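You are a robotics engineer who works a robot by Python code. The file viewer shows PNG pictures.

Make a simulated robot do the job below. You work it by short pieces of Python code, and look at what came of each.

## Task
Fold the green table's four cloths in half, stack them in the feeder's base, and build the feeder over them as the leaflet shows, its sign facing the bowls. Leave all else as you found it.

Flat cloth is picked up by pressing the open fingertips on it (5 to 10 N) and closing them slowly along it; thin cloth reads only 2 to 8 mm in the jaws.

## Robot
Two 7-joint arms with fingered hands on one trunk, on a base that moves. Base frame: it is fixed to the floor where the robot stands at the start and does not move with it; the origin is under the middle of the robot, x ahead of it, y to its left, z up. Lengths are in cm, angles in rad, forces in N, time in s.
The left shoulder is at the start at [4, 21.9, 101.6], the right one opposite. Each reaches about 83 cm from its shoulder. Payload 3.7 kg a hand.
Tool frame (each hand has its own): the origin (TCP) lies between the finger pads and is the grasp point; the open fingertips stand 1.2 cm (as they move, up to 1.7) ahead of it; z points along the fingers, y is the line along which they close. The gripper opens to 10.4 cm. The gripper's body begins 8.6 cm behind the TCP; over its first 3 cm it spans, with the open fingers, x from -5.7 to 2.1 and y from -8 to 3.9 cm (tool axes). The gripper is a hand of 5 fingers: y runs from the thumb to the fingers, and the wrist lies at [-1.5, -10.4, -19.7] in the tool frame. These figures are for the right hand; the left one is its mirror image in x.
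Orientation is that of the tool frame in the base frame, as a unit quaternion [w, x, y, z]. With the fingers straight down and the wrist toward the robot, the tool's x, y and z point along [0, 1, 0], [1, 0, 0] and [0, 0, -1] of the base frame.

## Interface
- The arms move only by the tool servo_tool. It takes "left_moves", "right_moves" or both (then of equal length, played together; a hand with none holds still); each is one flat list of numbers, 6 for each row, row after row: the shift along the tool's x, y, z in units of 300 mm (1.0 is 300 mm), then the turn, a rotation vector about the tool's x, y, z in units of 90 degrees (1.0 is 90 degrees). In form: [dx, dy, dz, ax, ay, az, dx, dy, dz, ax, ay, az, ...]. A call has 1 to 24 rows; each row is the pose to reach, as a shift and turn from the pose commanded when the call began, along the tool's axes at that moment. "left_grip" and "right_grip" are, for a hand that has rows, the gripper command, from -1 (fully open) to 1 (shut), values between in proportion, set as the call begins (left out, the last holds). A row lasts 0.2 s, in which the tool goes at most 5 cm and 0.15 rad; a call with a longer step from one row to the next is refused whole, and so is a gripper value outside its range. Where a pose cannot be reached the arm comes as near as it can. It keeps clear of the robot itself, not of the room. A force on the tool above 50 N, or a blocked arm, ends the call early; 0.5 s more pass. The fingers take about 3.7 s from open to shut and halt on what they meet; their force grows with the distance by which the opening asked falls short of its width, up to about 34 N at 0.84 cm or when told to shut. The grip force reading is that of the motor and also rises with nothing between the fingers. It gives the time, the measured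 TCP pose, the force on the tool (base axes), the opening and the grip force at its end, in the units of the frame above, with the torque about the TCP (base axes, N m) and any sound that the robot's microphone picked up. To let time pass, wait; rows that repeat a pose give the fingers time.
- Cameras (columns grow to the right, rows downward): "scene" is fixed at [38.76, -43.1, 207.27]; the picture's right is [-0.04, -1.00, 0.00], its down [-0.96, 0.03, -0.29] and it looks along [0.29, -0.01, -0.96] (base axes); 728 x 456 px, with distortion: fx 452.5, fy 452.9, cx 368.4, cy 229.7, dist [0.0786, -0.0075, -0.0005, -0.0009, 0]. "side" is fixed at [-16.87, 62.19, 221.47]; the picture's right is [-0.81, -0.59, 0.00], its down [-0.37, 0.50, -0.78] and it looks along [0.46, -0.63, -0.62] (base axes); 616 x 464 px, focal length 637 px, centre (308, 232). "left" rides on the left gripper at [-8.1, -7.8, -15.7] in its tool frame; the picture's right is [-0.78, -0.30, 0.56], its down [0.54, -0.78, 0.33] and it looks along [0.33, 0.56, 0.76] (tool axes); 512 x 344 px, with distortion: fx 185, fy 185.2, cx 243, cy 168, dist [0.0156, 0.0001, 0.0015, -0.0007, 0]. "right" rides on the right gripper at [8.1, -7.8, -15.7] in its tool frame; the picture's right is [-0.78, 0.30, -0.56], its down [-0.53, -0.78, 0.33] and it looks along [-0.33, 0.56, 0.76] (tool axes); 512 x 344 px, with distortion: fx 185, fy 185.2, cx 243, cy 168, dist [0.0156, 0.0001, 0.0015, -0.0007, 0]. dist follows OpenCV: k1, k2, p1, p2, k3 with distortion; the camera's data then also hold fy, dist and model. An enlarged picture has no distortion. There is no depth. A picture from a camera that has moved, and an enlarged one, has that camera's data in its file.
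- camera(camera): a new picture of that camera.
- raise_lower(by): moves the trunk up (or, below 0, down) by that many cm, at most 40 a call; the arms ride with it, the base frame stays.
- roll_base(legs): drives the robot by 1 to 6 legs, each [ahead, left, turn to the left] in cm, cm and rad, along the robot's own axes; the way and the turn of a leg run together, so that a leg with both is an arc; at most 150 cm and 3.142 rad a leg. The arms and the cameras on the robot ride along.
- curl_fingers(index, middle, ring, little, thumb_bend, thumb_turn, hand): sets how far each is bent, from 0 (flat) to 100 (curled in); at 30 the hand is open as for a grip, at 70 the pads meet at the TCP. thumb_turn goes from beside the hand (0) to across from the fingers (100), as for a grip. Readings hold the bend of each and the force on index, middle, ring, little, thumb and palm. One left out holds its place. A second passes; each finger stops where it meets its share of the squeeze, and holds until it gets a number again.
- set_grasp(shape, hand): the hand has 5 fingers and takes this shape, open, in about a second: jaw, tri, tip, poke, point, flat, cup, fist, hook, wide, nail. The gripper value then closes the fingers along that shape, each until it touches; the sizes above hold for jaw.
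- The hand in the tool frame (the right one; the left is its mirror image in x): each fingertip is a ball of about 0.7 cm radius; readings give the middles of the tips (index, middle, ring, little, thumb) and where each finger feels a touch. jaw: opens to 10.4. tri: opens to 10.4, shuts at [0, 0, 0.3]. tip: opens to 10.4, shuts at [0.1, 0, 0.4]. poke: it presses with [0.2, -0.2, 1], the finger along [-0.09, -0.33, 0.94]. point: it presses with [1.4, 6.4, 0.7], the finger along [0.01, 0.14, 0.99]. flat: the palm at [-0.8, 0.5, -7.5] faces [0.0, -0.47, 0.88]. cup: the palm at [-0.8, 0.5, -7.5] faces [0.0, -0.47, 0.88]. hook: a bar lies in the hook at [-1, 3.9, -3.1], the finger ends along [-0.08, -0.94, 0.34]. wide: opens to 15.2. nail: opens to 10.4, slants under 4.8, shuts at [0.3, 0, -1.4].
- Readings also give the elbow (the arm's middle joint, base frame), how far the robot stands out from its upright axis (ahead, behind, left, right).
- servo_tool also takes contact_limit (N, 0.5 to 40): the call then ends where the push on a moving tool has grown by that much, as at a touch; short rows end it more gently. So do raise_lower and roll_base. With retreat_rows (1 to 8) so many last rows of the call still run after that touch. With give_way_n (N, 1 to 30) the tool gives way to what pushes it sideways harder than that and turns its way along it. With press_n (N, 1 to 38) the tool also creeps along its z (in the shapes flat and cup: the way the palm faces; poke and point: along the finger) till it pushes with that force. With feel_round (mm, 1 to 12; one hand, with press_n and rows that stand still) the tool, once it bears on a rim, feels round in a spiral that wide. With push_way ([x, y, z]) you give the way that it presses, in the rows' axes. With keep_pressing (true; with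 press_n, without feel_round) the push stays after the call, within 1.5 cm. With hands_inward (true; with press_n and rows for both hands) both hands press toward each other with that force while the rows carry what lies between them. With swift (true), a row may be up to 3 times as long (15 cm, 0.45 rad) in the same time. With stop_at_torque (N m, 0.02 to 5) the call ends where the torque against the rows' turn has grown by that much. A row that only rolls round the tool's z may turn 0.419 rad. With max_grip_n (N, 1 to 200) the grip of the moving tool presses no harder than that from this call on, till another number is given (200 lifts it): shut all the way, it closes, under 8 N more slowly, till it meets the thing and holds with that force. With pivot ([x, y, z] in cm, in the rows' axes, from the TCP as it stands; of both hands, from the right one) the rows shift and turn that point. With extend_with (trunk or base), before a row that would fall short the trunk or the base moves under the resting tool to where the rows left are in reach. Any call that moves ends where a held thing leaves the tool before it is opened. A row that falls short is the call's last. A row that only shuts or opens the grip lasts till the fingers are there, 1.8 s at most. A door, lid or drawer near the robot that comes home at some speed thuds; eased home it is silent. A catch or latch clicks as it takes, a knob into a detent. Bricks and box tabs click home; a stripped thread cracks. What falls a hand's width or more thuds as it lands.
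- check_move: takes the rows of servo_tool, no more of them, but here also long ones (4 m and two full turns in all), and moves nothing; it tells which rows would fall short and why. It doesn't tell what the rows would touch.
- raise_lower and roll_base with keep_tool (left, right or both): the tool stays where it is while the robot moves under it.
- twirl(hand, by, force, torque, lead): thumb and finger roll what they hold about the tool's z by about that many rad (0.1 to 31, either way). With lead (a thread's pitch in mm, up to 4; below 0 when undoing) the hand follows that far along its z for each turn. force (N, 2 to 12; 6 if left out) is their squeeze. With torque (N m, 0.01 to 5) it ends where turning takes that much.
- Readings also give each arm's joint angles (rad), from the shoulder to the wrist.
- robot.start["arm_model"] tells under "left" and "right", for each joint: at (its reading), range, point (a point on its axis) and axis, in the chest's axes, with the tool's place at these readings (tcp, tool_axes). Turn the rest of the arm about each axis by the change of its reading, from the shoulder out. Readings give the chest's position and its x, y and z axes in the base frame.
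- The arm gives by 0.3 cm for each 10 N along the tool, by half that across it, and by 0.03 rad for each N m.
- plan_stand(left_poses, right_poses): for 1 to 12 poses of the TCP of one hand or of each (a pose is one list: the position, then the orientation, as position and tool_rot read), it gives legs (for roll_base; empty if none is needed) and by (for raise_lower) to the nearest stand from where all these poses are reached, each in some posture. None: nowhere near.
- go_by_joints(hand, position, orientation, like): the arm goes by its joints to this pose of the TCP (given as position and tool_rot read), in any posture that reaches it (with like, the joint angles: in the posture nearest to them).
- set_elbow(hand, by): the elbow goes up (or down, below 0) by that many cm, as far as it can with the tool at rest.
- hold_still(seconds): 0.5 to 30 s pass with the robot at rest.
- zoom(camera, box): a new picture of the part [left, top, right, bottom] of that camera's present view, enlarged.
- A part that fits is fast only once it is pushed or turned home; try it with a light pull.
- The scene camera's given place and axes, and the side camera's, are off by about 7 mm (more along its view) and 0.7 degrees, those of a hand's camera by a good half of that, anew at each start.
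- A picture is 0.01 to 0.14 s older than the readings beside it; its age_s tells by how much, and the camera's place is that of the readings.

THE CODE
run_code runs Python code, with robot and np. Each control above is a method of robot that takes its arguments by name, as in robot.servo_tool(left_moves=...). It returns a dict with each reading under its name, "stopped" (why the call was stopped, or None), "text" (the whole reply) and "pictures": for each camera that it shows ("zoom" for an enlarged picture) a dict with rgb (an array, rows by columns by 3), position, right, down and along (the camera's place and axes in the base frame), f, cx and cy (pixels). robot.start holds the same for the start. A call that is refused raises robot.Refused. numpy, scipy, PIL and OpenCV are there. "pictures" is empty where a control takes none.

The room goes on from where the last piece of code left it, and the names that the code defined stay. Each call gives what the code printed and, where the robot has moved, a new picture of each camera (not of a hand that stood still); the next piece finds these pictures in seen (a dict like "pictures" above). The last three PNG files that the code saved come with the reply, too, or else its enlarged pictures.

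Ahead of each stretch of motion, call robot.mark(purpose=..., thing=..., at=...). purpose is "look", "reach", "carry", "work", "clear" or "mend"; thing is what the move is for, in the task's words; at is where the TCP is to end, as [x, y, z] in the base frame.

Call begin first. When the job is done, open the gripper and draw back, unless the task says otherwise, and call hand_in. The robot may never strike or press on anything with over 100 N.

Request:
begin()

```text
The code runs in /workdir/runs/start0.
time_s: 0.0
left_position: [42.45, -1.45, 130.7]
left_tool_rot: [-0.001, 0.708, 0.706, 0.004]
left_wrist_force: [0.0, 0.0, 0.0]
left_wrist_torque: [0.0, 0.0, 0.0]
left_width: 10.37
left_grip_force: 0.1
left_shape: jaw
left_bend: [30.0, 30.0, 30.0, 30.0, 30.0, 97.0]
left_finger forces: [0.0, 0.1, 0.0, 0.0, 0.0, 0.1]
left_fingertips: [[-0.54, 5.73, 0.28], [1.16, 5.92, 0.38], [2.83, 6.04, 0.04], [4.28, 5.72, -1.9], [0.03, -5.96, 0.19]]
left_joint angles: [2.733, -0.171, -2.058, 0.468, 2.295, -1.787, 0.585]
left_elbow: [17.1, 14.8, 129.7]
right_position: [31.38, -37.97, 120.02]
right_tool_rot: [-0.003, 0.707, 0.707, -0.001]
right_wrist_force: [0.0, 0.0, 0.0]
right_wrist_torque: [0.0, 0.0, 0.0]
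right_width: 10.37
right_grip_force: 0.1
right_shape: jaw
right_bend: [30.0, 30.0, 30.0, 30.0, 30.0, 97.0]
right_finger forces: [0.1, 0.0, 0.0, 0.0, 0.0, 0.0]
right_fingertips: [[0.61, 5.78, 0.32], [-1.05, 5.93, 0.38], [-2.83, 5.83, -0.08], [-4.3, 5.69, -1.9], [0.02, -5.9, 0.15]]
right_joint angles: [0.337, 2.262, 0.408, 1.602, 2.225, -1.569, 0.283]
right_elbow: [-1.11, -45.81, 121.91]
trunk travel left (down, up): [-25.3, 21.8]
robot x, y, heading: [-0.29, -0.06, -0.003]
stands out: [50.0, 42.0, 28.0, 54.0]
chest position: [-0.01, -0.21, 101.58]
chest axes: [[1.0, 0.0, 0.0002], [0.0, 1.0, 0.002], [-0.0002, -0.002, 1.0]]
at 0 s; pictures: scene, right, left, side
```

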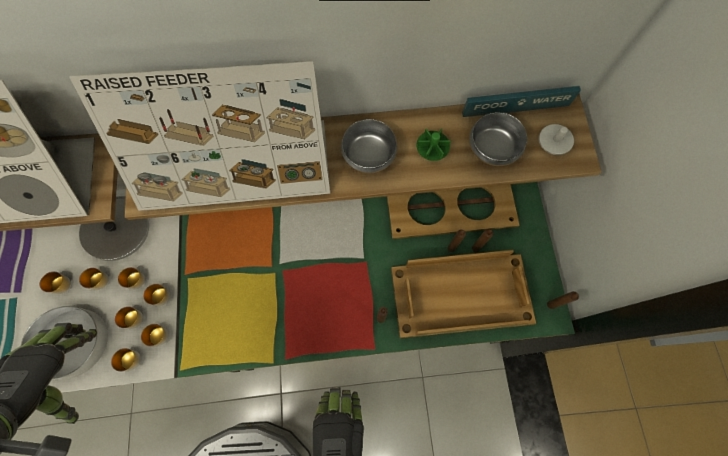

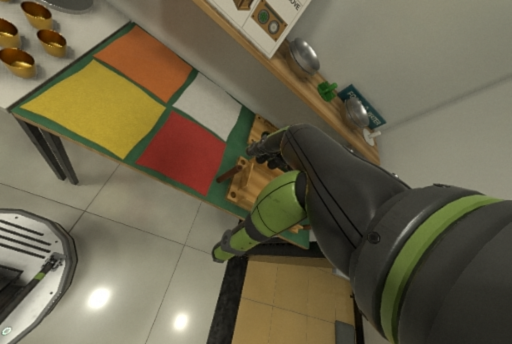

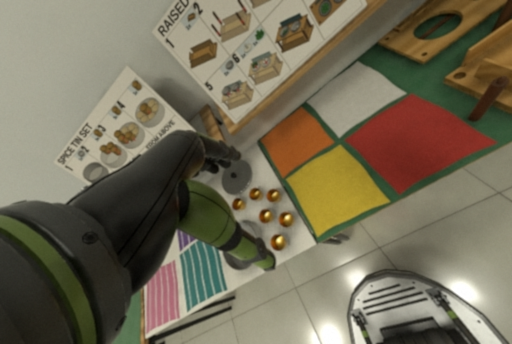

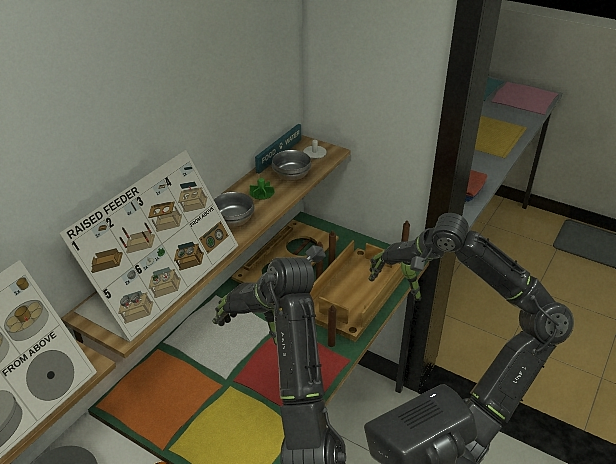

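```python
from PIL import Image
import cv2, json
print(robot.start.keys())
print({k:v for k,v in robot.start['pictures']['scene'].items() if k!='rgb'})
def Z(cam,box,name):
    r=robot.zoom(camera=cam,box=box)
    p=r['pictures']['zoom']
    Image.fromarray(p['rgb']).save(name)
    print(name,p['rgb'].shape,{k:v for k,v in p.items() if k!='rgb'})
    return p
z1=Z('scene',[70,55,210,145],'a.png')
z2=Z('scene',[200,55,340,145],'b.png')
z3=Z('scene',[105,130,245,220],'c.png')
```

```text
dict_keys(['stopped', 'text', 'time_s', 'left_position', 'left_tool_rot', 'left_wrist_force', 'left_wrist_torque', 'left_width', 'left_grip_force', 'left_shape', 'left_bend', 'left_finger forces', 'left_fingertips', 'left_joint angles', 'left_elbow', 'right_position', 'right_tool_rot', 'right_wrist_force', 'right_wrist_torque', 'right_width', 'right_grip_force', 'right_shape', 'right_bend', 'right_finger forces', 'right_fingertips', 'right_joint angles', 'right_elbow', 'trunk travel left (down, up)', 'robot x, y, heading', 'stands out', 'chest position', 'chest axes', 'pictures', 'arm_model'])
{'position': array([ 38.76, -43.1 , 207.27]), 'right': array([-0.0362, -0.9993,  0.    ]), 'down': array([-0.956 ,  0.0346, -0.2914]), 'along': array([ 0.2912, -0.0105, -0.9566]), 'f': 452.5, 'cx': 368.4, 'cy': 229.7, 'fy': 452.9, 'dist': array([ 0.0786, -0.0075, -0.0005, -0.0009,  0.    ]), 'model': 'radial', 'age_s': 0.054}
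a.png (453, 728, 3) {'position': array([ 38.76, -43.1 , 207.27]), 'right': array([-0.0362, -0.9993,  0.    ]), 'down': array([-0.956 ,  0.0346, -0.2914]), 'along': array([ 0.2912, -0.0105, -0.9566]), 'f': 2299.6, 'cx': 1490.5, 'cy': 868.5, 'age_s': 0.054}
b.png (453, 728, 3) {'position': array([ 38.76, -43.1 , 207.27]), 'right': array([-0.0362, -0.9993,  0.    ]), 'down': array([-0.956 ,  0.0346, -0.2914]), 'along': array([ 0.2912, -0.0105, -0.9566]), 'f': 2305.7, 'cx': 858.3, 'cy': 878.4, 'age_s': 0.054}
c.png (453, 728, 3) {'position': array([ 38.76, -43.1 , 207.27]), 'right': array([-0.0362, -0.9993,  0.    ]), 'down': array([-0.956 ,  0.0346, -0.2914]), 'along': array([ 0.2912, -0.0105, -0.9566]), 'f': 2299.6, 'cx': 1326.7, 'cy': 500.8, 'age_s': 0.054}
at 0 s; pictures: a.png, b.png, c.png
```

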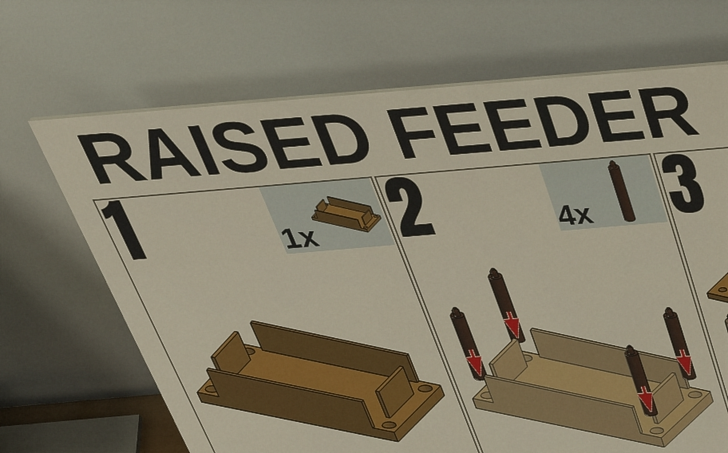

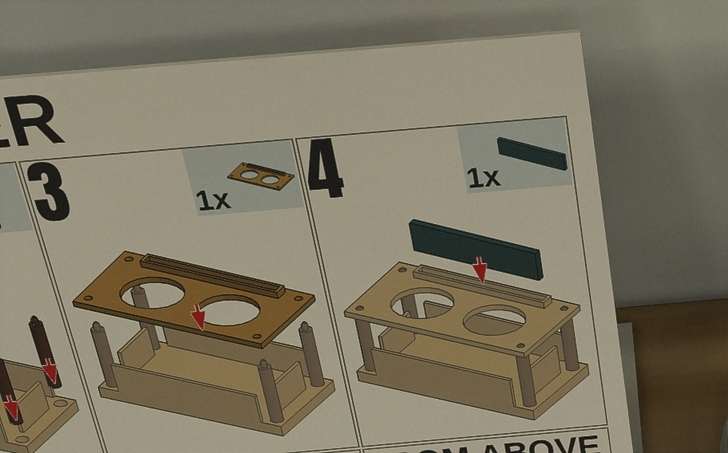

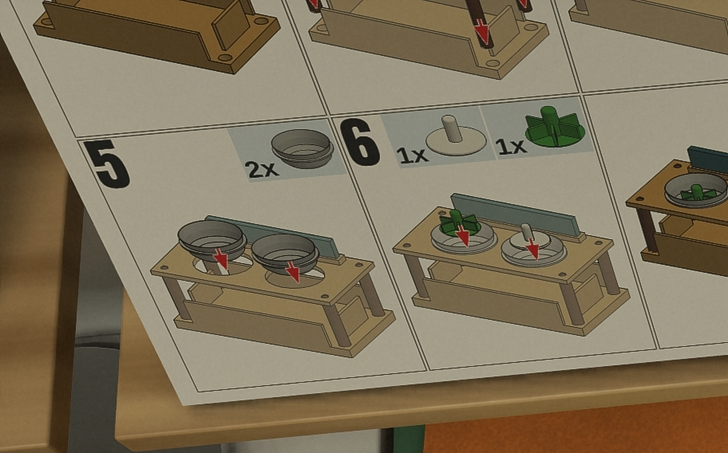

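```python
z4=Z('scene',[220,130,340,205],'a.png')
z5=Z('scene',[365,170,595,345],'b.png')
z6=Z('scene',[335,75,605,190],'c.png')
```

```text
a.png (453, 728, 3) {'position': array([ 38.76, -43.1 , 207.27]), 'right': array([-0.0362, -0.9993,  0.    ]), 'down': array([-0.956 ,  0.0346, -0.2914]), 'along': array([ 0.2912, -0.0105, -0.9566]), 'f': 2745.3, 'cx': 895.6, 'cy': 601.7, 'age_s': 0.054}
b.png (453, 728, 3) {'position': array([ 38.76, -43.1 , 207.27]), 'right': array([-0.0362, -0.9993,  0.    ]), 'down': array([-0.956 ,  0.0346, -0.2914]), 'along': array([ 0.2912, -0.0105, -0.9566]), 'f': 1178.0, 'cx': 78.4, 'cy': 154.9, 'age_s': 0.054}
c.png (453, 728, 3) {'position': array([ 38.76, -43.1 , 207.27]), 'right': array([-0.0362, -0.9993,  0.    ]), 'down': array([-0.956 ,  0.0346, -0.2914]), 'along': array([ 0.2912, -0.0105, -0.9566]), 'f': 1241.0, 'cx': 91.3, 'cy': 489.8, 'age_s': 0.054}
at 0 s; pictures: a.png, b.png, c.png
```

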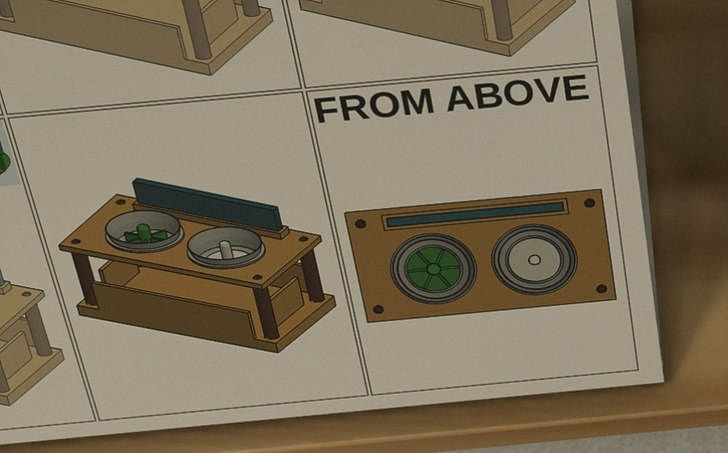

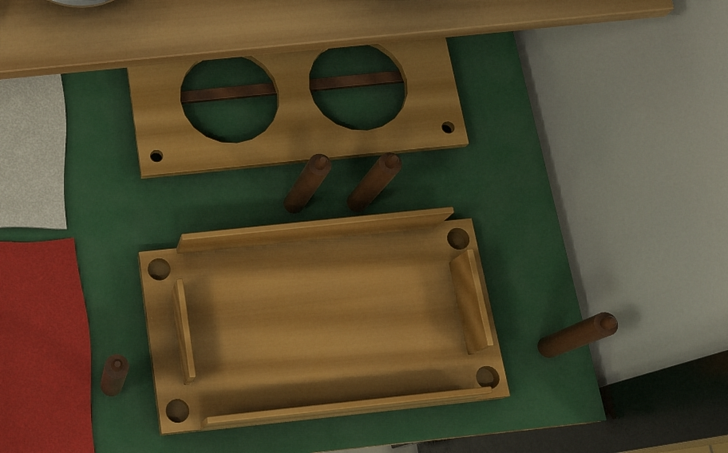

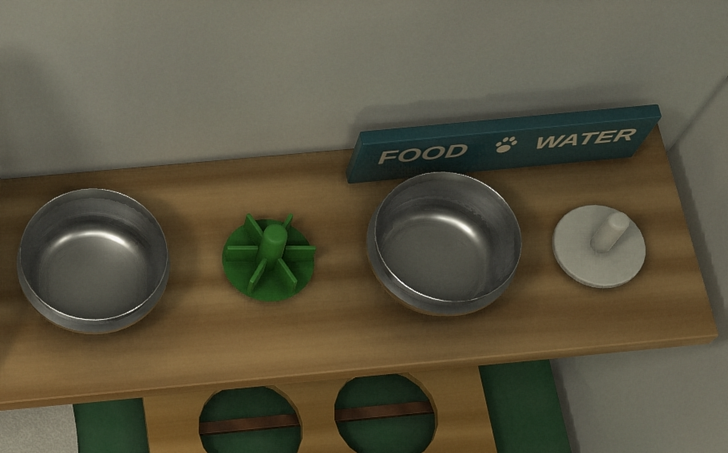

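```python
s1=Z('side',[220,200,440,370],'a.png')
s2=Z('side',[200,110,370,238],'b.png')
s3=Z('side',[70,270,330,464],'c.png')
```

```text
a.png (464, 616, 3) {'position': array([-16.87,  62.19, 221.47]), 'right': array([-0.8085, -0.5885,  0.    ]), 'down': array([-0.3668,  0.5039, -0.782 ]), 'along': array([ 0.4603, -0.6322, -0.6232]), 'f': 1739.8, 'cx': 248.0, 'cy': 87.3, 'age_s': 0.071}
b.png (464, 616, 3) {'position': array([-16.87,  62.19, 221.47]), 'right': array([-0.8085, -0.5885,  0.    ]), 'down': array([-0.3668,  0.5039, -0.782 ]), 'along': array([ 0.4603, -0.6322, -0.6232]), 'f': 2309.7, 'cx': 391.3, 'cy': 442.2, 'age_s': 0.071}
c.png (464, 616, 3) {'position': array([-16.87,  62.19, 221.47]), 'right': array([-0.8085, -0.5885,  0.    ]), 'down': array([-0.3668,  0.5039, -0.782 ]), 'along': array([ 0.4603, -0.6322, -0.6232]), 'f': 1510.2, 'cx': 563.9, 'cy': -85.7, 'age_s': 0.071}
at 0 s; pictures: a.png, b.png, c.png
```

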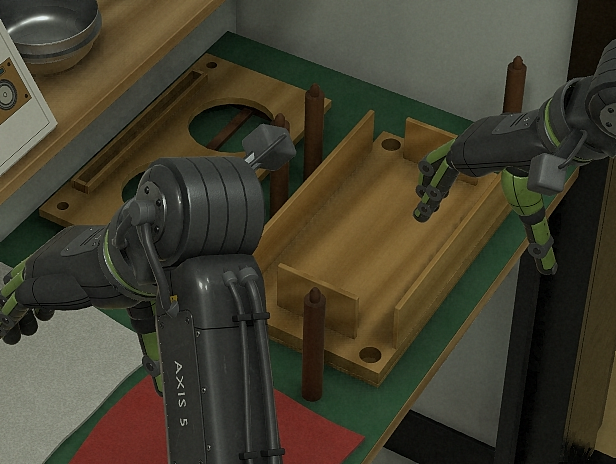

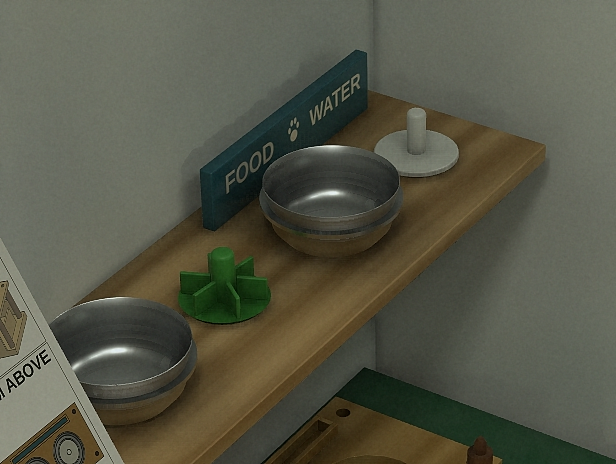

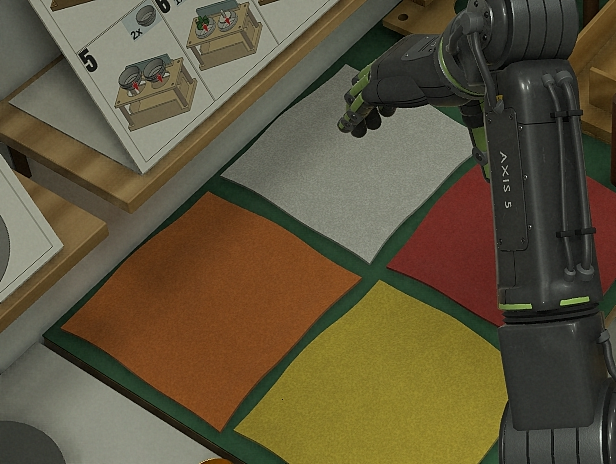

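```python
from scipy.spatial.transform import Rotation as Rot
np.set_printoptions(precision=3,suppress=True,linewidth=160)
def ray(p,u,v):
    if 'dist' in p and p['dist'] is not None and np.any(p['dist']):
        K=np.array([[p['f'],0,p['cx']],[0,p.get('fy',p['f']),p['cy']],[0,0,1]])
        x,y=cv2.undistortPoints(np.array([[[u,v]]],float),K,np.array(p['dist'],float))[0,0]
    else:
        x,y=(u-p['cx'])/p['f'],(v-p['cy'])/p['f']
    d=x*np.array(p['right'])+y*np.array(p['down'])+np.array(p['along'])
    return np.array(p['position'],float),d/np.linalg.norm(d)
def onz(p,u,v,z):
    o,d=ray(p,u,v); return o+d*(z-o[2])/d[2]
def tri(*obs):
    A=np.zeros((3,3));b=np.zeros(3);rs=[]
    for p,u,v in obs:
        o,d=ray(p,u,v);M=np.eye(3)-np.outer(d,d);A+=M;b+=M@o;rs.append((o,M))
    X=np.linalg.solve(A,b)
    return X,[round(float(np.linalg.norm(M@(X-o))),2) for o,M in rs]
def proj(p,X):
    X=np.atleast_2d(np.array(X,float))-np.array(p['position'])
    c=np.stack([X@np.array(p['right']),X@np.array(p['down']),X@np.array(p['along'])],1)
    x,y=c[:,0]/c[:,2],c[:,1]/c[:,2]
    if 'dist' in p and p['dist'] is not None and np.any(p['dist']):
        k1,k2,p1,p2,k3=p['dist'];r2=x*x+y*y;s=1+k1*r2+k2*r2*r2+k3*r2**3
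        x,y=x*s+2*p1*x*y+p2*(r2+2*x*x),y*s+p1*(r2+2*y*y)+2*p2*x*y
    return np.stack([p['f']*x+p['cx'],p.get('fy',p['f'])*y+p['cy']],1)
def Z(cam,box,name=None,gain=1.0):
    p=robot.zoom(camera=cam,box=[float(b) for b in box])['pictures']['zoom']
    if name: Image.fromarray(np.clip(p['rgb']*gain,0,255).astype(np.uint8)).save(name)
    return p
print('base holes')
print(tri((z5,177,411),(s1,370,354)))
print(tri((z5,458,238),(s1,391,144)))
print('post tips')
print(tri((z5,118,363),(s1,315,290)))
print(tri((z5,610,322),(s1,518,58)))
print(tri((z5,394,160),(s1,315,87)))
print(tri((z5,322,161),(s1,280,116)))
print('shelf corner',tri((z6,717,337),(s2,545,146)))
print('sign top corners',tri((z6,660,110),(s2,367,54)),tri((z6,360,137),(s2,213,172)))
print('white knob',tri((z6,619,220),(s2,416,112)),'green knob',tri((z6,275,232),(s2,221,254)))
for k,v in robot.start['arm_model'].items(): print(k,v)
z7=Z('scene',[370,240,490,345],'a.png',1.4)
z8=Z('scene',[470,230,590,340],'b.png',1.4)
z9=Z('scene',[165,185,405,385],'c.png',1.2)
```

```text
base holes
(array([ 49.713, -53.732,  77.463]), [0.83, 0.83])
(array([ 67.969, -87.022,  76.094]), [0.83, 0.83])
post tips
(array([ 53.315, -47.209,  90.678]), [0.62, 0.62])
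(array([ 55.942, -96.312,  89.86 ]), [0.94, 0.94])
(array([ 73.583, -77.081,  89.2  ]), [0.69, 0.69])
(array([ 73.53 , -69.461,  89.718]), [0.62, 0.62])
shelf corner (array([ 82.001, -99.462, 106.754]), [0.64, 0.64])
sign top corners (array([100.838, -95.523, 112.341]), [0.01, 0.01]) (array([ 97.822, -68.447, 113.923]), [0.22, 0.22])
white knob (array([ 90.913, -90.383, 111.677]), [0.39, 0.39]) green knob (array([ 90.17 , -60.596, 112.402]), [0.12, 0.12])
left {'at': [2.73353, -0.17069, -2.05827, 0.4674, 2.29441, -1.78739, 0.58416], 'range': [[-1.15192, 2.96706], [-0.40143, 2.56563], [-2.56563, 2.56563], [0.03491, 2.51327], [-2.86234, 2.86234], [-2.00713, 2.00713], [-3.00197, 3.00197]], 'point': [[4.02, 15.27, 0.03], [4.02, 22.12, 0.01], [7.75, 20.52, 8.62], [17.18, 15.05, 28.07], [21.7, 11.37, 35.67], [31.98, 0.57, 48.86], [35.31, 0.57, 44.49]], 'axis': [[0.0, -1.0, 0.002], [-0.9178, 0.0008, 0.3971], [-0.3913, 0.168, -0.9048], [0.8425, 0.461, -0.2788], [-0.5162, 0.5426, -0.6627], [-0.4422, -0.8315, -0.3363], [-0.6055, 0.0001, 0.7958]], 'slides': [False, False, False, False, False, False, False], 'tcp': [42.51, -0.92, 29.18], 'tool_axes': [[0.004, 1.0, 0.0029], [1.0, -0.004, 0.0046], [0.0046, 0.0029, -1.0]]}
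right {'at': [0.33632, 2.26212, 0.40911, 1.60169, 2.22547, -1.56923, 0.28205], 'range': [[-1.15192, 2.96706], [-0.40143, 2.56563], [-2.56563, 2.56563], [0.03491, 2.51327], [-2.86234, 2.86234], [-2.00713, 2.00713], [-3.00197, 3.00197]], 'point': [[4.02, -14.86, 0.09], [4.02, -21.71, 0.1], [2.02, -29.03, 5.84], [-1.12, -45.6, 20.42], [5.74, -44.51, 27.03], [21.09, -38.97, 38.43], [24.38, -38.98, 34.02]], 'axis': [[0.0, -1.0, 0.002], [-0.944, -0.0007, -0.3299], [-0.2103, -0.7692, 0.6034], [-0.6086, 0.586, 0.5349], [0.7712, 0.2784, 0.5725], [0.2226, -0.9605, 0.1672], [0.5977, -0.0011, -0.8017]], 'slides': [False, False, False, False, False, False, False], 'tcp': [31.43, -37.49, 18.65], 'tool_axes': [[0.0006, 1.0, -0.0009], [1.0, -0.0006, -0.0052], [-0.0052, -0.0009, -1.0]]}
at 0 s; pictures: a.png, b.png, c.png
```

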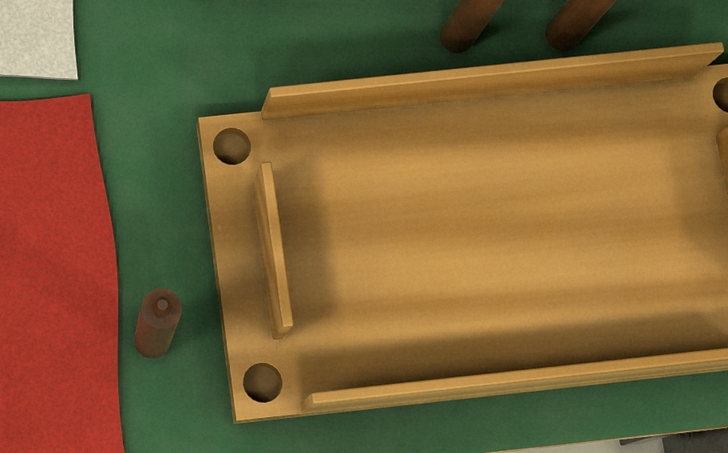

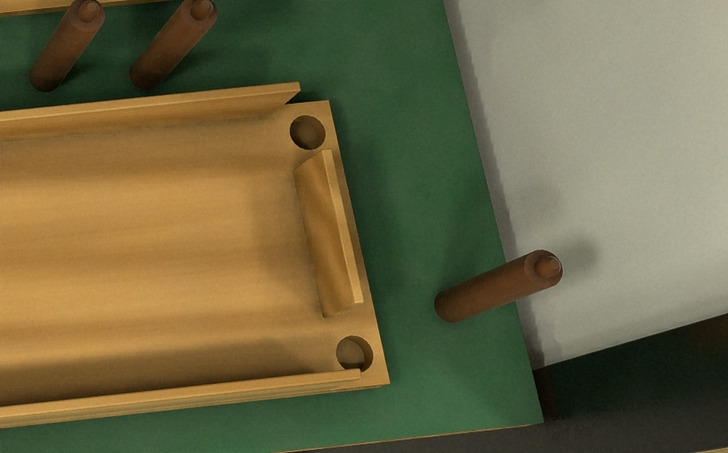

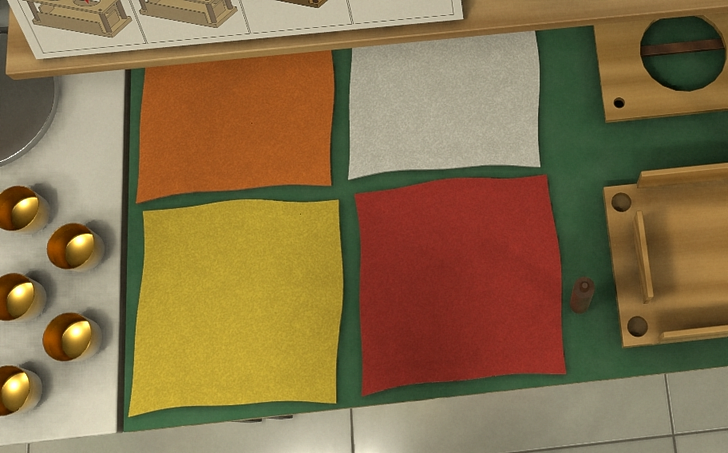

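```python
r1=Z('right',[10,10,270,220],'a.png',1.2)
l1=Z('left',[245,30,505,250],'b.png',1.2)
l2=Z('left',[380,0,512,135],'c.png',1.4)
for p in (r1,l1,l2): print(p['rgb'].shape,{k:v for k,v in p.items() if k!='rgb'})
```

```text
(346, 512, 3) {'position': array([ 23.59, -29.97, 135.72]), 'right': array([ 0.3  , -0.778,  0.552]), 'down': array([-0.779, -0.534, -0.33 ]), 'along': array([ 0.551, -0.331, -0.766]), 'f': 306.6, 'cx': 421.6, 'cy': 259.6, 'age_s': 0.026}
(346, 512, 3) {'position': array([ 34.56,  -9.48, 146.43]), 'right': array([-0.296, -0.771, -0.564]), 'down': array([-0.774,  0.54 , -0.331]), 'along': array([ 0.56 ,  0.338, -0.757]), 'f': 292.4, 'cx': 94.2, 'cy': 216.7, 'age_s': 0.024}
(346, 512, 3) {'position': array([ 34.56,  -9.48, 146.43]), 'right': array([-0.296, -0.771, -0.564]), 'down': array([-0.774,  0.54 , -0.331]), 'along': array([ 0.56 ,  0.338, -0.757]), 'f': 481.3, 'cx': -175.5, 'cy': 430.1, 'age_s': 0.024}
at 0 s; pictures: a.png, b.png, c.png
```

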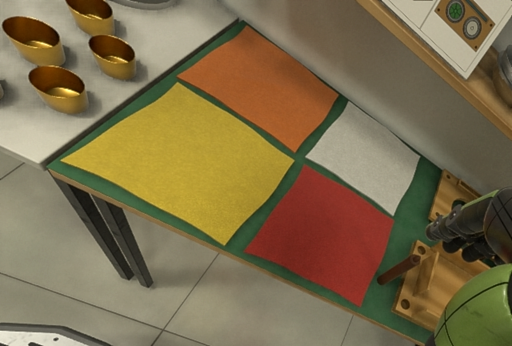

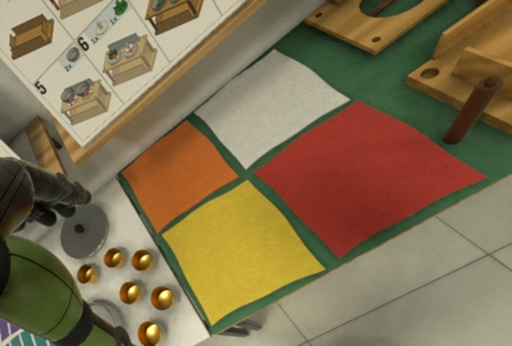

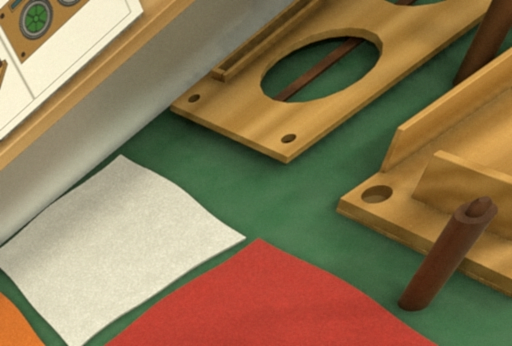

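```python
from scipy.optimize import least_squares
OBS={}
def add(name,*obs):
    OBS.setdefault(name,[]).extend(obs)
CAM={id(z):'scene' for z in (z1,z2,z3,z4,z5,z6,z7,z8,z9)}
CAM.update({id(z):'side' for z in (s1,s2,s3)});CAM[id(r1)]='right';CAM[id(l1)]='left';CAM[id(l2)]='left'
add('yFL',(z9,143,211),(s3,234,430),(r1,178,83),(l1,162,235))
add('yFR',(z9,339,200),(s3,381,280),(r1,294,160),(l1,248,180))
add('yNR',(z9,336,403),(r1,225,245),(l1,326,270))
add('yNL',(z9,128,416),(r1,61,160),(l1,212,325))
add('rFL',(z9,355,194),(s3,386,267),(r1,304,165),(l1,253,173))
add('rFR',(z9,547,175),(r1,394,219),(l1,358,100),(l2,259,238))
add('rNR',(z9,566,374),(s1,365,437),(r1,361,306),(l1,487,177))
add('rNL',(z9,363,395),(r1,245,251),(l1,339,258))
add('oNL',(z9,136,203),(s3,221,431),(r1,178,77),(l1,158,232))
add('oNR',(z9,331,185),(s3,361,278),(r1,295,152),(l1,239,176))
add('oFL',(s3,61,328),(r1,246,26),(l1,121,173))
add('oFR',(s3,207,192),(r1,339,95),(l1,186,120))
add('wNL',(z9,348,180),(s3,371,263),(r1,306,157),(l1,246,170))
add('wNR',(z9,540,166),(r1,393,215),(l1,350,100),(l2,245,238))
add('wFL',(s3,220,175),(r1,349,101),(l1,193,112))
add('wFR',(s3,346,64),(r1,420,156),(l1,273,49),(l2,121,155))
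add('hNL',(z7,262,382),(s1,370,354),(r1,405,304))
add('hFL',(z7,231,146),(l2,376,194),(r1,421,249))
add('hFR',(z8,307,132),(s1,391,144))
add('p1',(z7,162,304),(s1,315,290),(l2,485,202))
add('p2',(z8,549,266),(s1,518,58))
add('p3',(z8,201,7),(s1,315,87))
add('p4',(z8,91,9),(s1,280,116))
add('tNL',(z5,156,156),(l2,289,138))
add('tFL',(s1,63,206),(l2,194,98))
add('shNR',(z6,717,337),(s2,545,146))
add('shNL',(z9,6,75),(s3,130,205))
add('wk',(z6,619,220),(s2,416,112))
add('gk',(z6,275,232),(s2,221,254))
add('signR',(z6,660,110),(s2,367,54))
add('signL',(z6,360,137),(s2,213,172))
CORR={c:np.zeros(6) for c in ('scene','side','left','right')}
def cc(p,cam=None,x=None):
    cam=cam or CAM[id(p)]
    x=CORR[cam] if x is None else x
    q=dict(p)
    B=np.stack([p['right'],p['down'],p['along']],1).astype(float)
    U,_,Vt=np.linalg.svd(B);B=U@Vt
    q['position']=np.array(p['position'])+B@x[:3]
    B2=B@Rot.from_rotvec(x[3:]).as_matrix()
    q['right'],q['down'],q['along']=B2[:,0],B2[:,1],B2[:,2]
    return q
def BA(flat=None):
    names=list(OBS);cams=list(CORR)
    X0=np.array([tri(*[(cc(p),u,v) for p,u,v in OBS[n]])[0] for n in names])
    def res(w):
        C={c:w[6*i:6*i+6] for i,c in enumerate(cams)};X=w[6*len(cams):-1].reshape(-1,3);r=[]
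        cache={}
        for n,x in zip(names,X):
            for p,u,v in OBS[n]:
                if id(p) not in cache: cache[id(p)]=cc(p,x=C[CAM[id(p)]])
                r+=list((proj(cache[id(p)],x)[0]-[u,v])/1.2)
            if n[0] in 'yrow' and len(n)==3 and n[1] in 'FN': r.append((x[2]-w[-1])/0.1)
        for c in cams:
            s=(0.5,0.008) if c in('scene','side') else (0.35,0.006)
            r+=list(C[c][:3]/s[0])+list(C[c][3:]/s[1])
        return np.array(r)
    w0=np.concatenate([CORR[c] for c in cams]+[X0.ravel(),[75]])
    s=least_squares(res,w0,loss='soft_l1')
    for i,c in enumerate(cams): CORR[c]=s.x[6*i:6*i+6]
    print('rms',np.sqrt(np.mean(s.fun**2)),'table z',s.x[-1])
    return dict(zip(names,s.x[6*len(cams):-1].reshape(-1,3)))
P=BA()
for k,v in P.items(): print(k,v)
print(CORR)
```

```text
rms 0.6536546964946441 table z 74.36435060336943
yFL [69.694  6.301 74.359]
yFR [ 70.291 -18.599  74.371]
yNR [ 45.244 -19.044  74.369]
yNL [44.596  5.87  74.368]
rFL [ 71.079 -20.553  74.336]
rFR [ 72.848 -45.375  74.377]
rNR [ 47.77  -46.913  74.373]
rNL [ 46.112 -22.228  74.361]
oNL [70.802  7.208 74.359]
oNR [ 72.399 -17.497  74.357]
oFL [95.951  8.731 74.368]
oFR [ 97.687 -16.085  74.35 ]
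wNL [ 72.938 -19.78   74.382]
wNR [ 74.002 -44.51   74.364]
wFL [ 98.443 -19.033  74.363]
wFR [ 99.294 -43.938  74.371]
hNL [ 52.902 -55.699  76.673]
hFL [ 68.402 -54.555  76.601]
hFR [ 70.732 -88.216  76.877]
p1 [ 56.07  -48.907  90.376]
p2 [ 58.455 -96.968  90.913]
p3 [ 75.827 -77.782  90.514]
p4 [ 75.944 -70.729  90.491]
tNL [ 81.339 -54.953  77.375]
tFL [ 97.17  -54.047  77.024]
shNR [ 83.265 -98.969 109.154]
shNL [ 75.873   7.757 108.593]
wk [ 91.863 -89.995 114.104]
gk [ 91.743 -61.402 113.752]
signR [101.55  -94.838 115.005]
signL [ 99.123 -68.897 115.585]
{'scene': array([ 0.54 , -0.107,  2.956,  0.024,  0.007, -0.004]), 'side': array([-0.036, -0.033, -0.051,  0.01 , -0.003,  0.002]), 'left': array([-0.292, -0.081,  0.163, -0.004, -0.001, -0.001]), 'right': array([-0.007,  0.278, -0.524, -0.001, -0.001,  0.005])}
at 0 s; pictures: none, as the robot has not moved
```

```python
h1=Z('side',[360,205,480,305],'a.png',1.8)
h2=Z('side',[205,245,335,345],'b.png',1.8)
h3=Z('scene',[0,300,200,456],'c.png',1.6)
C9=cc(z9);C5=cc(z5);C7=cc(z7);C8=cc(z8);S1=cc(s1);S2=cc(s2);S3=cc(s3);C6=cc(z6)
print('base top corners',onz(C7,197,117,76.7),onz(C7,233,421,76.7),onz(C8,329,100,76.7),onz(C8,389,384,76.7))
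print('far wall top right',tri((C8,299,83),(S1,374,110)))
print('left wall top far',tri((C7,265,163),(S1,279,264)),'near',tri((C7,287,326),(S1,358,299)))
print('near wall top left',tri((C7,311,399),(S1,396,307)))
print('right wall top far',tri((C8,327,151),(S1,408,120)), onz(C8,358,302,82.5))
print('table corners',onz(C8,544,422,74.2),onz(C9,123,431,74.2),onz(S1,228,32,74.2),onz(S3,43,335,74.2))
sc=cc(robot.start['pictures']['scene'],'scene')
for z in (15,25,35): print('robot base front',onz(sc,245,422,z),onz(sc,190,452,z),onz(sc,305,452,z))
```

```text
base top corners [ 70.396 -52.406  76.7  ] [ 50.546 -53.699  76.7  ] [ 73.038 -90.148  76.7  ] [ 53.23  -91.436  76.7  ]
far wall top right (array([ 72.43 , -86.002,  83.201]), [0.17, 0.17])
left wall top far (array([ 65.763, -56.075,  83.188]), [0.03, 0.03]) near (array([ 55.554, -56.858,  82.939]), [0.04, 0.04])
near wall top left (array([ 51.153, -57.942,  83.381]), [0.04, 0.04])
right wall top far (array([ 67.948, -87.304,  82.808]), [0.0, 0.0]) [ 57.921 -88.033  82.5  ]
table corners [  50.599 -102.577   74.2  ] [42.927  6.361 74.2  ] [104.741 -98.475  74.2  ] [97.043 10.522 74.2  ]
robot base front [27.029  2.062 15.   ] [18.068 21.389 15.   ] [ 15.888 -20.776  15.   ]
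robot base front [27.698 -0.352 25.   ] [19.21  17.955 25.   ] [ 17.145 -21.984  25.   ]
robot base front [28.367 -2.765 35.   ] [20.352 14.521 35.   ] [ 18.402 -23.193  35.   ]
at 0 s; pictures: a.png, b.png, c.png
```

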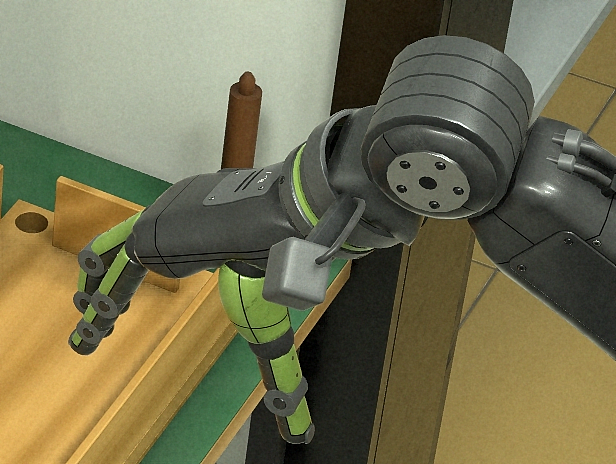

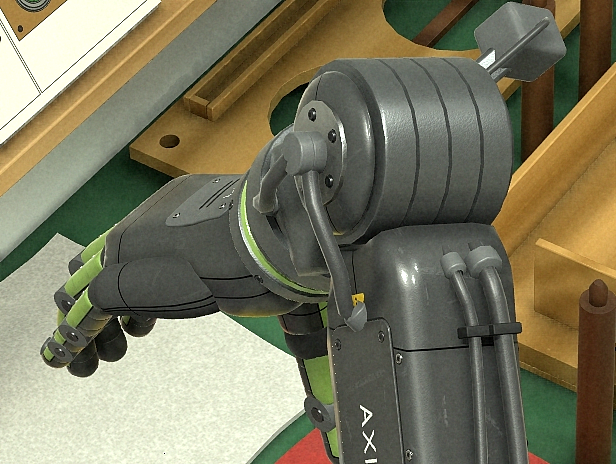

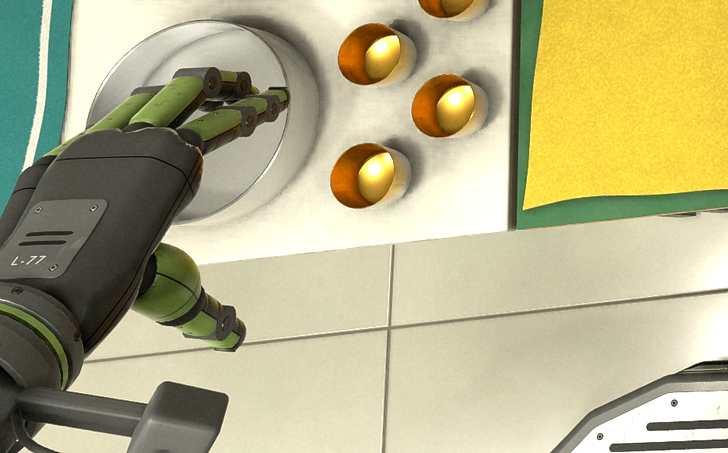

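```python
sd=cc(robot.start['pictures']['side'],'side')
print('threshold',onz(sc,505,358,0),onz(sc,548,355,0),onz(sc,514,456,0),onz(sc,562,456,0))
print('frame bottom (side)',onz(sd,405,387,0),onz(sd,418,393,0),onz(sd,432,385,0))
H1=cc(h1,'side');H2=cc(h2,'side');H3=cc(h3,'scene')
print('left cam housing',tri((H2,520,40),(H3,180,418)))
R0=np.array([[0,1,0],[1,0,0],[0,0,-1.]]).T
def Ori(yaw=0,pitch=0,roll=0):
    # pitch>0: fingers lean toward the robot ; roll about the forward axis
    return Rot.from_euler('ZYX',[yaw,pitch,roll])*Rot.from_matrix(R0)
def q2R(q): return Rot.from_quat([q[1],q[2],q[3],q[0]])
def R2q(R):
    q=R.as_quat(); return [float(q[3]),float(q[0]),float(q[1]),float(q[2])]
ST=dict(robot.start)
def upd(r):
    for k,v in r.items():
        if k not in('pictures','text'): ST[k]=v
    return r
def pose(h): return np.array(ST[h+'_position'],float),q2R(ST[h+'_tool_rot'])
def ypr(R): return (R*Rot.from_matrix(R0).inv()).as_euler('ZYX')
AM=robot.start['arm_model']
def fk(h,q):
    m=AM[h];T=np.eye(4);pts=[]
    for i in range(7):
        a=np.array(m['axis'][i]);a=a/np.linalg.norm(a);p=np.array(m['point'][i])
        pts.append(T[:3,:3]@p+T[:3,3])
        Ri=Rot.from_rotvec(a*(q[i]-m['at'][i])).as_matrix();Ti=np.eye(4);Ti[:3,:3]=Ri;Ti[:3,3]=p-Ri@p
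        T=T@Ti
    return T[:3,:3]@np.array(m['tcp'])+T[:3,3],Rot.from_matrix(T[:3,:3]@np.array(m['tool_axes']).T),np.array(pts)
def ik(h,p,R,chest,head,q0,elbow_z=None):
    Rc=Rot.from_euler('z',head);pc=Rc.inv().apply(np.array(p)-chest);Rt=Rc.inv()*R
    rg=np.array(AM[h]['range'])
    def res(q):
        a,B,pts=fk(h,q)
        r=list(a-pc)+list(20*(B*Rt.inv()).as_rotvec())+list(0.02*(q-q0))
        if elbow_z is not None: r.append(0.05*(pts[3][2]+chest[2]-elbow_z))
        return r
    s=least_squares(res,np.clip(q0,rg[:,0]+1e-3,rg[:,1]-1e-3),bounds=(rg[:,0],rg[:,1]))
    pts=Rc.apply(fk(h,s.x)[2])+chest
    return s.x,np.linalg.norm(s.fun[:6]),pts
from scipy.interpolate import PchipInterpolator
from scipy.spatial.transform import Slerp
def dense(start,wps,knots=None):
    ps=np.array([start[0]]+[np.array(w[0],float) for w in wps]);Rs=[start[1]]+[w[1] for w in wps]
    if knots is None:
        d=[max(np.linalg.norm(ps[i+1]-ps[i]),30*(Rs[i+1]*Rs[i].inv()).magnitude(),0.05) for i in range(len(ps)-1)]
        knots=np.concatenate([[0],np.cumsum(d)])
    return ps,Rs,knots
def plan(L=None,R=None,v=4.0,w=0.12,n=None):
    W={h:x for h,x in (('left',L),('right',R)) if x is not None}
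    D={h:dense(pose(h),x) for h,x in W.items()}
    if len(D)==2 and len(L)==len(R):
        k=np.concatenate([[0],np.cumsum(np.maximum(np.diff(D['left'][2]),np.diff(D['right'][2])))])
        D={h:(d[0],d[1],k) for h,d in D.items()}
    F={h:(PchipInterpolator(d[2]/d[2][-1],d[0]),Slerp(d[2]/d[2][-1],Rot.concatenate(d[1]))) for h,d in D.items()}
    N=n or 1
    while True:
        t=(np.arange(N)+0.5)/N;ramp=min(0.5,2.5/N)
        sp=np.minimum(1,np.minimum(t,1-t)/ramp+0.15);s=np.clip(np.concatenate([[0],np.cumsum(sp)/sp.sum()]),0,1)
        ok=True;out={}
        for h,(fp,fr) in F.items():
            p=fp(s);r=fr(s);out[h]=(p[1:],r[1:])
            if np.linalg.norm(np.diff(p,axis=0),axis=1).max()>v or (r[1:]*r[:-1].inv()).magnitude().max()>w: ok=False
        if ok: return out
        N+=1
def rows(start,ps,Rs):
    p0,R_0=start;o=[]
    for i in range(len(ps)):
        o+=list(R_0.inv().apply(ps[i]-p0)/30)+list((R_0.inv()*Rs[i]).as_rotvec()/(np.pi/2))
    return [float(x) for x in o]
def G(wd): return float(np.clip(1-2*wd/10.4,-1,1))
def show(hs=('left','right'),tips=False):
    print('t',ST['time_s'],'stopped',ST['stopped'],'robot',ST['robot x, y, heading'],'chest',ST['chest position'])
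    for h in hs:
        print(h,np.array(ST[h+'_position']),'ypr',ypr(pose(h)[1]),'F',ST[h+'_wrist_force'],'T',ST[h+'_wrist_torque'],'w',ST[h+'_width'],'gf',ST[h+'_grip_force'],'elbow',ST[h+'_elbow'])
        print('   q',ST[h+'_joint angles'],'ff',ST[h+'_finger forces'])
        if tips: print('   tips',ST[h+'_fingertips'])
LAST={}
def go(L=None,R=None,lg=None,rg=None,v=4.0,w=0.12,n=None,check=False,hold=0,**kw):
    pl=plan(L,R,v,w,n)
    if hold: pl={h:(np.vstack([p]+[p[-1:]]*hold),Rot.concatenate([r]+[r[-1]]*hold)) for h,(p,r) in pl.items()}
    N=len(next(iter(pl.values()))[0])
    if check:
        idx=np.unique(np.linspace(0,N-1,min(N,24)).round().astype(int))
        r=robot.check_move(**{h+'_moves':rows(pose(h),p[idx],r[idx]) for h,(p,r) in pl.items()})
        print(N,'rows;',r['text'][:900]);return r
    st={h:pose(h) for h in pl};k=int(np.ceil(N/24));cuts=np.linspace(0,N,k+1).round().astype(int)
    for a,b in zip(cuts[:-1],cuts[1:]):
        arg={h+'_moves':rows(st[h],p[a:b],r[a:b]) for h,(p,r) in pl.items()}
        if a==0:
            if lg is not None: arg['left_grip']=lg
            if rg is not None: arg['right_grip']=rg
        r=upd(robot.servo_tool(**arg,**kw));LAST['r']=r
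        st={h:(p[b-1],rr[b-1]) for h,(p,rr) in pl.items()}
        if r['stopped']: print('STOPPED',r['stopped']);break
    return r
TH=0.068
EU=np.array([np.cos(TH),np.sin(TH),0]);EV=np.array([-np.sin(TH),np.cos(TH),0]);EZ=np.array([0,0,1.])
BC=np.array([61.8,-71.9,76.7])
def cloth(c):
    k={n:P[c+n] for n in('FL','FR','NL','NR')}
    cen=sum(k.values())/4;v=(k['FL']+k['NL']-k['FR']-k['NR']);return cen,np.arctan2(-v[0],v[1])
for c in 'rywo': print(c,cloth(c))
ps=0.26
for chest in (np.array([20,-42,111.6]),np.array([20,-22,111.6])):
  print('chest',chest)
  for nm,cen in [('red',cloth('r')[0]),('yel',cloth('y')[0]),('wh',cloth('w')[0]),('or',cloth('o')[0]),('base',BC+[3,0,3]),('basehi',BC+[-6,0,24])]:
    for h,s in (('left',1),('right',-1)):
        q,e,pts=ik(h,cen+s*9*EV+[0,0,1.3],Ori(TH-s*ps),chest,TH,np.array([1.0,0.7,0.0,1.2,1.5,-1.0,0.0]),elbow_z=105)
        print(nm,h,np.round(q,2),round(e,2),'elbow',pts[3].round(0))
```

```text
threshold [  47.23  -104.588    0.   ] [  48.071 -123.096    0.   ] [  10.021 -102.781    0.   ] [   9.749 -121.767    0.   ]
frame bottom (side) [  53.352 -103.278    0.   ] [  47.309 -103.749   -0.   ] [  44.457 -111.056    0.   ]
left cam housing (array([ 34.436,  -9.682, 147.615]), [0.13, 0.13])
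r (array([ 59.452, -33.767,  74.362]), np.float64(0.0691189648012696))
y (array([57.456, -6.368, 74.367]), np.float64(0.024968996856007487))
w (array([ 86.169, -31.815,  74.37 ]), np.float64(0.038557275770710026))
o (array([84.21 , -4.411, 74.359]), np.float64(0.06719849188666471))
chest [ 20.  -42.  111.6]
red left [ 1.28  0.9  -1.88  2.21  0.41 -1.08  1.43] 0.0 elbow [ 41.   5. 105.]
red right [ 1.36  0.5  -1.95  2.1   0.47 -1.25  1.66] 0.0 elbow [ 54. -75. 105.]
yel left [-0.42  1.37  0.02  1.89  1.18 -0.61  0.11] 0.0 elbow [ 20.  11. 105.]
yel right [ 1.36 -0.39 -1.93  1.26  0.78 -1.24  1.67] 0.0 elbow [ 52. -48. 105.]
wh left [ 1.36  0.41 -1.76  1.    1.21 -0.65  0.56] 0.0 elbow [ 51.  -7. 105.]
wh right [ 1.37  0.14 -1.81  0.85  1.16 -0.69  0.73] 0.0 elbow [ 57. -64. 105.]
or left [ 1.34  0.62 -1.86  0.45  2.32 -0.67 -0.73] 0.0 elbow [ 47.  -1. 105.]
or right [ 1.22 -0.4  -1.57  0.43  0.76 -0.64  0.92] 7.15 elbow [ 51. -47. 102.]
base left [ 1.35 -0.35 -1.72  1.24  0.75 -1.34  1.48] 0.0 elbow [ 52. -31. 105.]
base right [-0.2   1.36 -0.    1.88  1.28 -0.8   0.06] 0.0 elbow [ 28. -94. 105.]
basehi left [ 1.62 -0.4  -1.28  1.53  0.94 -1.85  1.49] 0.11 elbow [ 52. -32. 114.]
basehi right [-0.54  1.28  1.12  2.15  1.59 -1.53  0.1 ] 0.0 elbow [ 25. -94. 105.]
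chest [ 20.  -22.  111.6]
red left [ 1.38  0.17 -1.96  1.94  0.57 -1.34  1.78] 0.0 elbow [ 53.   6. 105.]
red right [ 0.98  1.24 -1.56  2.24  0.47 -0.89  1.11] 0.0 elbow [ 38. -72. 105.]
yel left [ 1.08  1.19 -1.67  2.26  0.43 -0.93  1.19] 0.0 elbow [ 32.  30. 105.]
yel right [ 1.38  0.23 -1.96  1.99  0.54 -1.34  1.78] 0.0 elbow [ 56. -47. 105.]
wh left [ 1.38 -0.1  -1.9   0.67  1.21 -0.71  0.81] 0.0 elbow [ 53.  -3. 105.]
wh right [ 1.33  0.62 -1.7   1.08  1.29 -0.62  0.36] 0.0 elbow [ 53. -58. 105.]
or left [ 1.34  0.6  -1.71  1.09  1.25 -0.63  0.43] 0.0 elbow [ 48.  18. 105.]
or right [ 1.37 -0.04 -1.86  0.75  1.16 -0.72  0.83] 0.0 elbow [ 56. -38. 105.]
base left [ 1.11 -0.4  -1.57  1.14  0.42 -0.98  1.44] 12.9 elbow [ 49. -12.  99.]
base right [-0.04  1.36 -0.02  1.16  1.87 -0.96 -0.85] 0.0 elbow [ 29. -74. 105.]
basehi left [ 1.89 -0.4  -1.57  1.39  1.18 -1.07  1.65] 12.72 elbow [ 50. -12. 121.]
basehi right [-0.39  1.29  1.12  1.44  1.56 -1.69 -0.57] 0.0 elbow [ 26. -74. 105.]
at 0 s; pictures: none, as the robot has not moved
```

```python
cen,th=cloth('r')
robot.mark(purpose='reach',thing='red cloth',at=[float(x) for x in cen+[0,0,1.3]])
r=upd(robot.roll_base(legs=[[15.8,-44.5,0.071]]));print(r['text'][:300]);show()
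r=upd(robot.raise_lower(by=10,keep_tool='both'));show()
def ev(th): return np.array([-np.sin(th),np.cos(th),0])
def eu(th): return np.array([np.cos(th),np.sin(th),0])
for ps,hs in ((0.26,9),(0.2,9),(0.15,9),(0.2,8.5)):
    print(ps,hs)
    go(L=[(cen+hs*ev(th)+[0,0,6],Ori(th-ps))],R=[(cen-hs*ev(th)+[0,0,6],Ori(th+ps))],check=True)
```

```text
time_s: 3.6
left_position: [59.9, -41.81, 130.7]
left_tool_rot: [-0.001, 0.683, 0.731, 0.005]
left_wrist_force: [0.2, 0.1, 0.2]
left_wrist_torque: [-0.01, 0.03, -0.01]
left_width: 10.37
left_grip_force: 0.0
left_shape: jaw
left_bend: [30.0, 30.0, 30.0, 30.0, 30.0, 97.0]
left_finger forces: [0.0, 0.0
t 3.6 stopped None robot [17.65, -43.65, 0.07] chest [17.4, -43.68, 101.56]
left [ 59.9  -41.81 130.7 ] ypr [ 0.068 -0.006  0.008] F [0.2, 0.1, 0.2] T [-0.01, 0.03, -0.01] w 10.37 gf 0.0 elbow [33.51, -27.5, 129.69]
   q [2.733, -0.169, -2.058, 0.468, 2.293, -1.787, 0.583] ff [0.0, 0.0, 0.0, 0.0, 0.0, 0.0]
right [ 51.44 -79.06 120.03] ypr [0.072 0.003 0.003] F [0.0, -0.1, -0.1] T [0.02, -0.01, 0.01] w 10.37 gf 0.1 elbow [19.61, -89.3, 121.9]
   q [0.337, 2.262, 0.41, 1.6, 2.227, -1.569, 0.283] ff [0.0, 0.1, 0.1, 0.0, 0.0, 0.0]
t 5.8 stopped None robot [17.65, -43.65, 0.07] chest [17.44, -43.67, 111.56]
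left [ 59.94 -41.77 130.59] ypr [ 0.068 -0.004  0.007] F [-0.1, -0.2, 0.2] T [0.04, -0.01, 0.02] w 10.37 gf 0.1 elbow [31.01, -19.7, 141.3]
   q [2.808, 0.079, -2.073, 1.211, 2.279, -1.428, 0.918] ff [0.0, 0.0, 0.1, 0.0, 0.0, 0.0]
right [ 51.51 -79.09 119.98] ypr [0.072 0.006 0.003] F [0.0, 0.0, 0.0] T [0.0, 0.0, 0.0] w 10.37 gf 0.1 elbow [19.29, -93.59, 125.01]
   q [0.541, 2.03, 0.206, 1.962, 2.032, -1.48, 0.442] ff [0.1, 0.1, 0.1, 0.0, 0.1, 0.0]
0.26 9
16 rows; right hand would fall short: row 13, 14, 15, 16 (row 13: joint 1, 2 at its end (1 is at the shoulder); short by 1.7 cm and 0.0 rad; another posture of the arm reaches the last pose; with extend_with the robot looks for a place from which the rows are in reach)
left fingertips at the last pose, as now bent (base frame): [[64.4, -26.4, 80.2], [64.8, -24.7, 80.1], [65.2, -23.1, 80.5], [65.2, -21.5, 82.4], [53.0, -23.6, 80.3]]
right fingertips at the last pose, as now bent (base frame): [[65.4, -40.2, 80.2], [66.0, -41.7, 80.1], [66.6, -43.3, 80.5], [66.9, -44.8, 82.4], [54.5, -44.5, 80.3]]
0.2 9
16 rows; right hand would fall short: row 13, 14, 15, 16 (row 13: joint 1, 2 at its end (1 is at the shoulder); short by 2.1 cm and 0.0 rad; another posture of the arm reaches the last pose; with extend_with the robot looks for a place from which the rows are in reach)
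left fingertips at the last pose, as now bent (base frame): [[64.4, -26.0, 80.2], [64.8, -24.4, 80.1], [65.1, -22.7, 80.5], [65.0, -21.2, 82.4], [52.9, -23.9, 80.3]]
right fingertips at the last pose, as now bent (base frame): [[65.5, -40.5, 80.2], [66.1, -42.1, 80.1], [66.5, -43.7, 80.5], [66.7, -45.2, 82.4], [54.4, -44.2, 80.3]]
0.15 9
16 rows; right hand would fall short: row 13, 14, 15, 16 (row 13: joint 1, 2 at its end (1 is at the shoulder); short by 2.5 cm and 0.0 rad; another posture of the arm reaches the last pose; with extend_with the robot looks for a place from which the rows are in reach)
left fingertips at the last pose, as now bent (base frame): [[64.5, -25.7, 80.2], [64.7, -24.1, 80.1], [65.0, -22.4, 80.5], [64.8, -20.9, 82.4], [52.9, -24.2, 80.3]]
right fingertips at the last pose, as now bent (base frame): [[65.6, -40.7, 80.2], [66.1, -42.4, 80.1], [66.4, -44.0, 80.5], [66.6, -45.6, 82.4], [54.3, -43.9, 80.3]]
0.2 8.5
16 rows; right hand would fall short: row 13, 14, 15, 16 (row 13: joint 1, 2 at its end (1 is at the shoulder); short by 2.5 cm and 0.0 rad; another posture of the arm reaches the last pose; with extend_with the robot looks for a place from which the rows are in reach)
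left fingertips at the last pose, as now bent (base frame): [[64.5, -26.5, 80.2], [64.8, -24.9, 80.1], [65.1, -23.2, 80.5], [65.0, -21.7, 82.4], [53.0, -24.4, 80.3]]
right fingertips at the last pose, as now bent (base frame): [[65.5, -40.0, 80.2], [66.0, -41.6, 80.1], [66.5, -43.2, 80.5], [66.7, -44.7, 82.4], [54.4, -43.7, 80.3]]
at 6 s; pictures: scene, right, left, side
```

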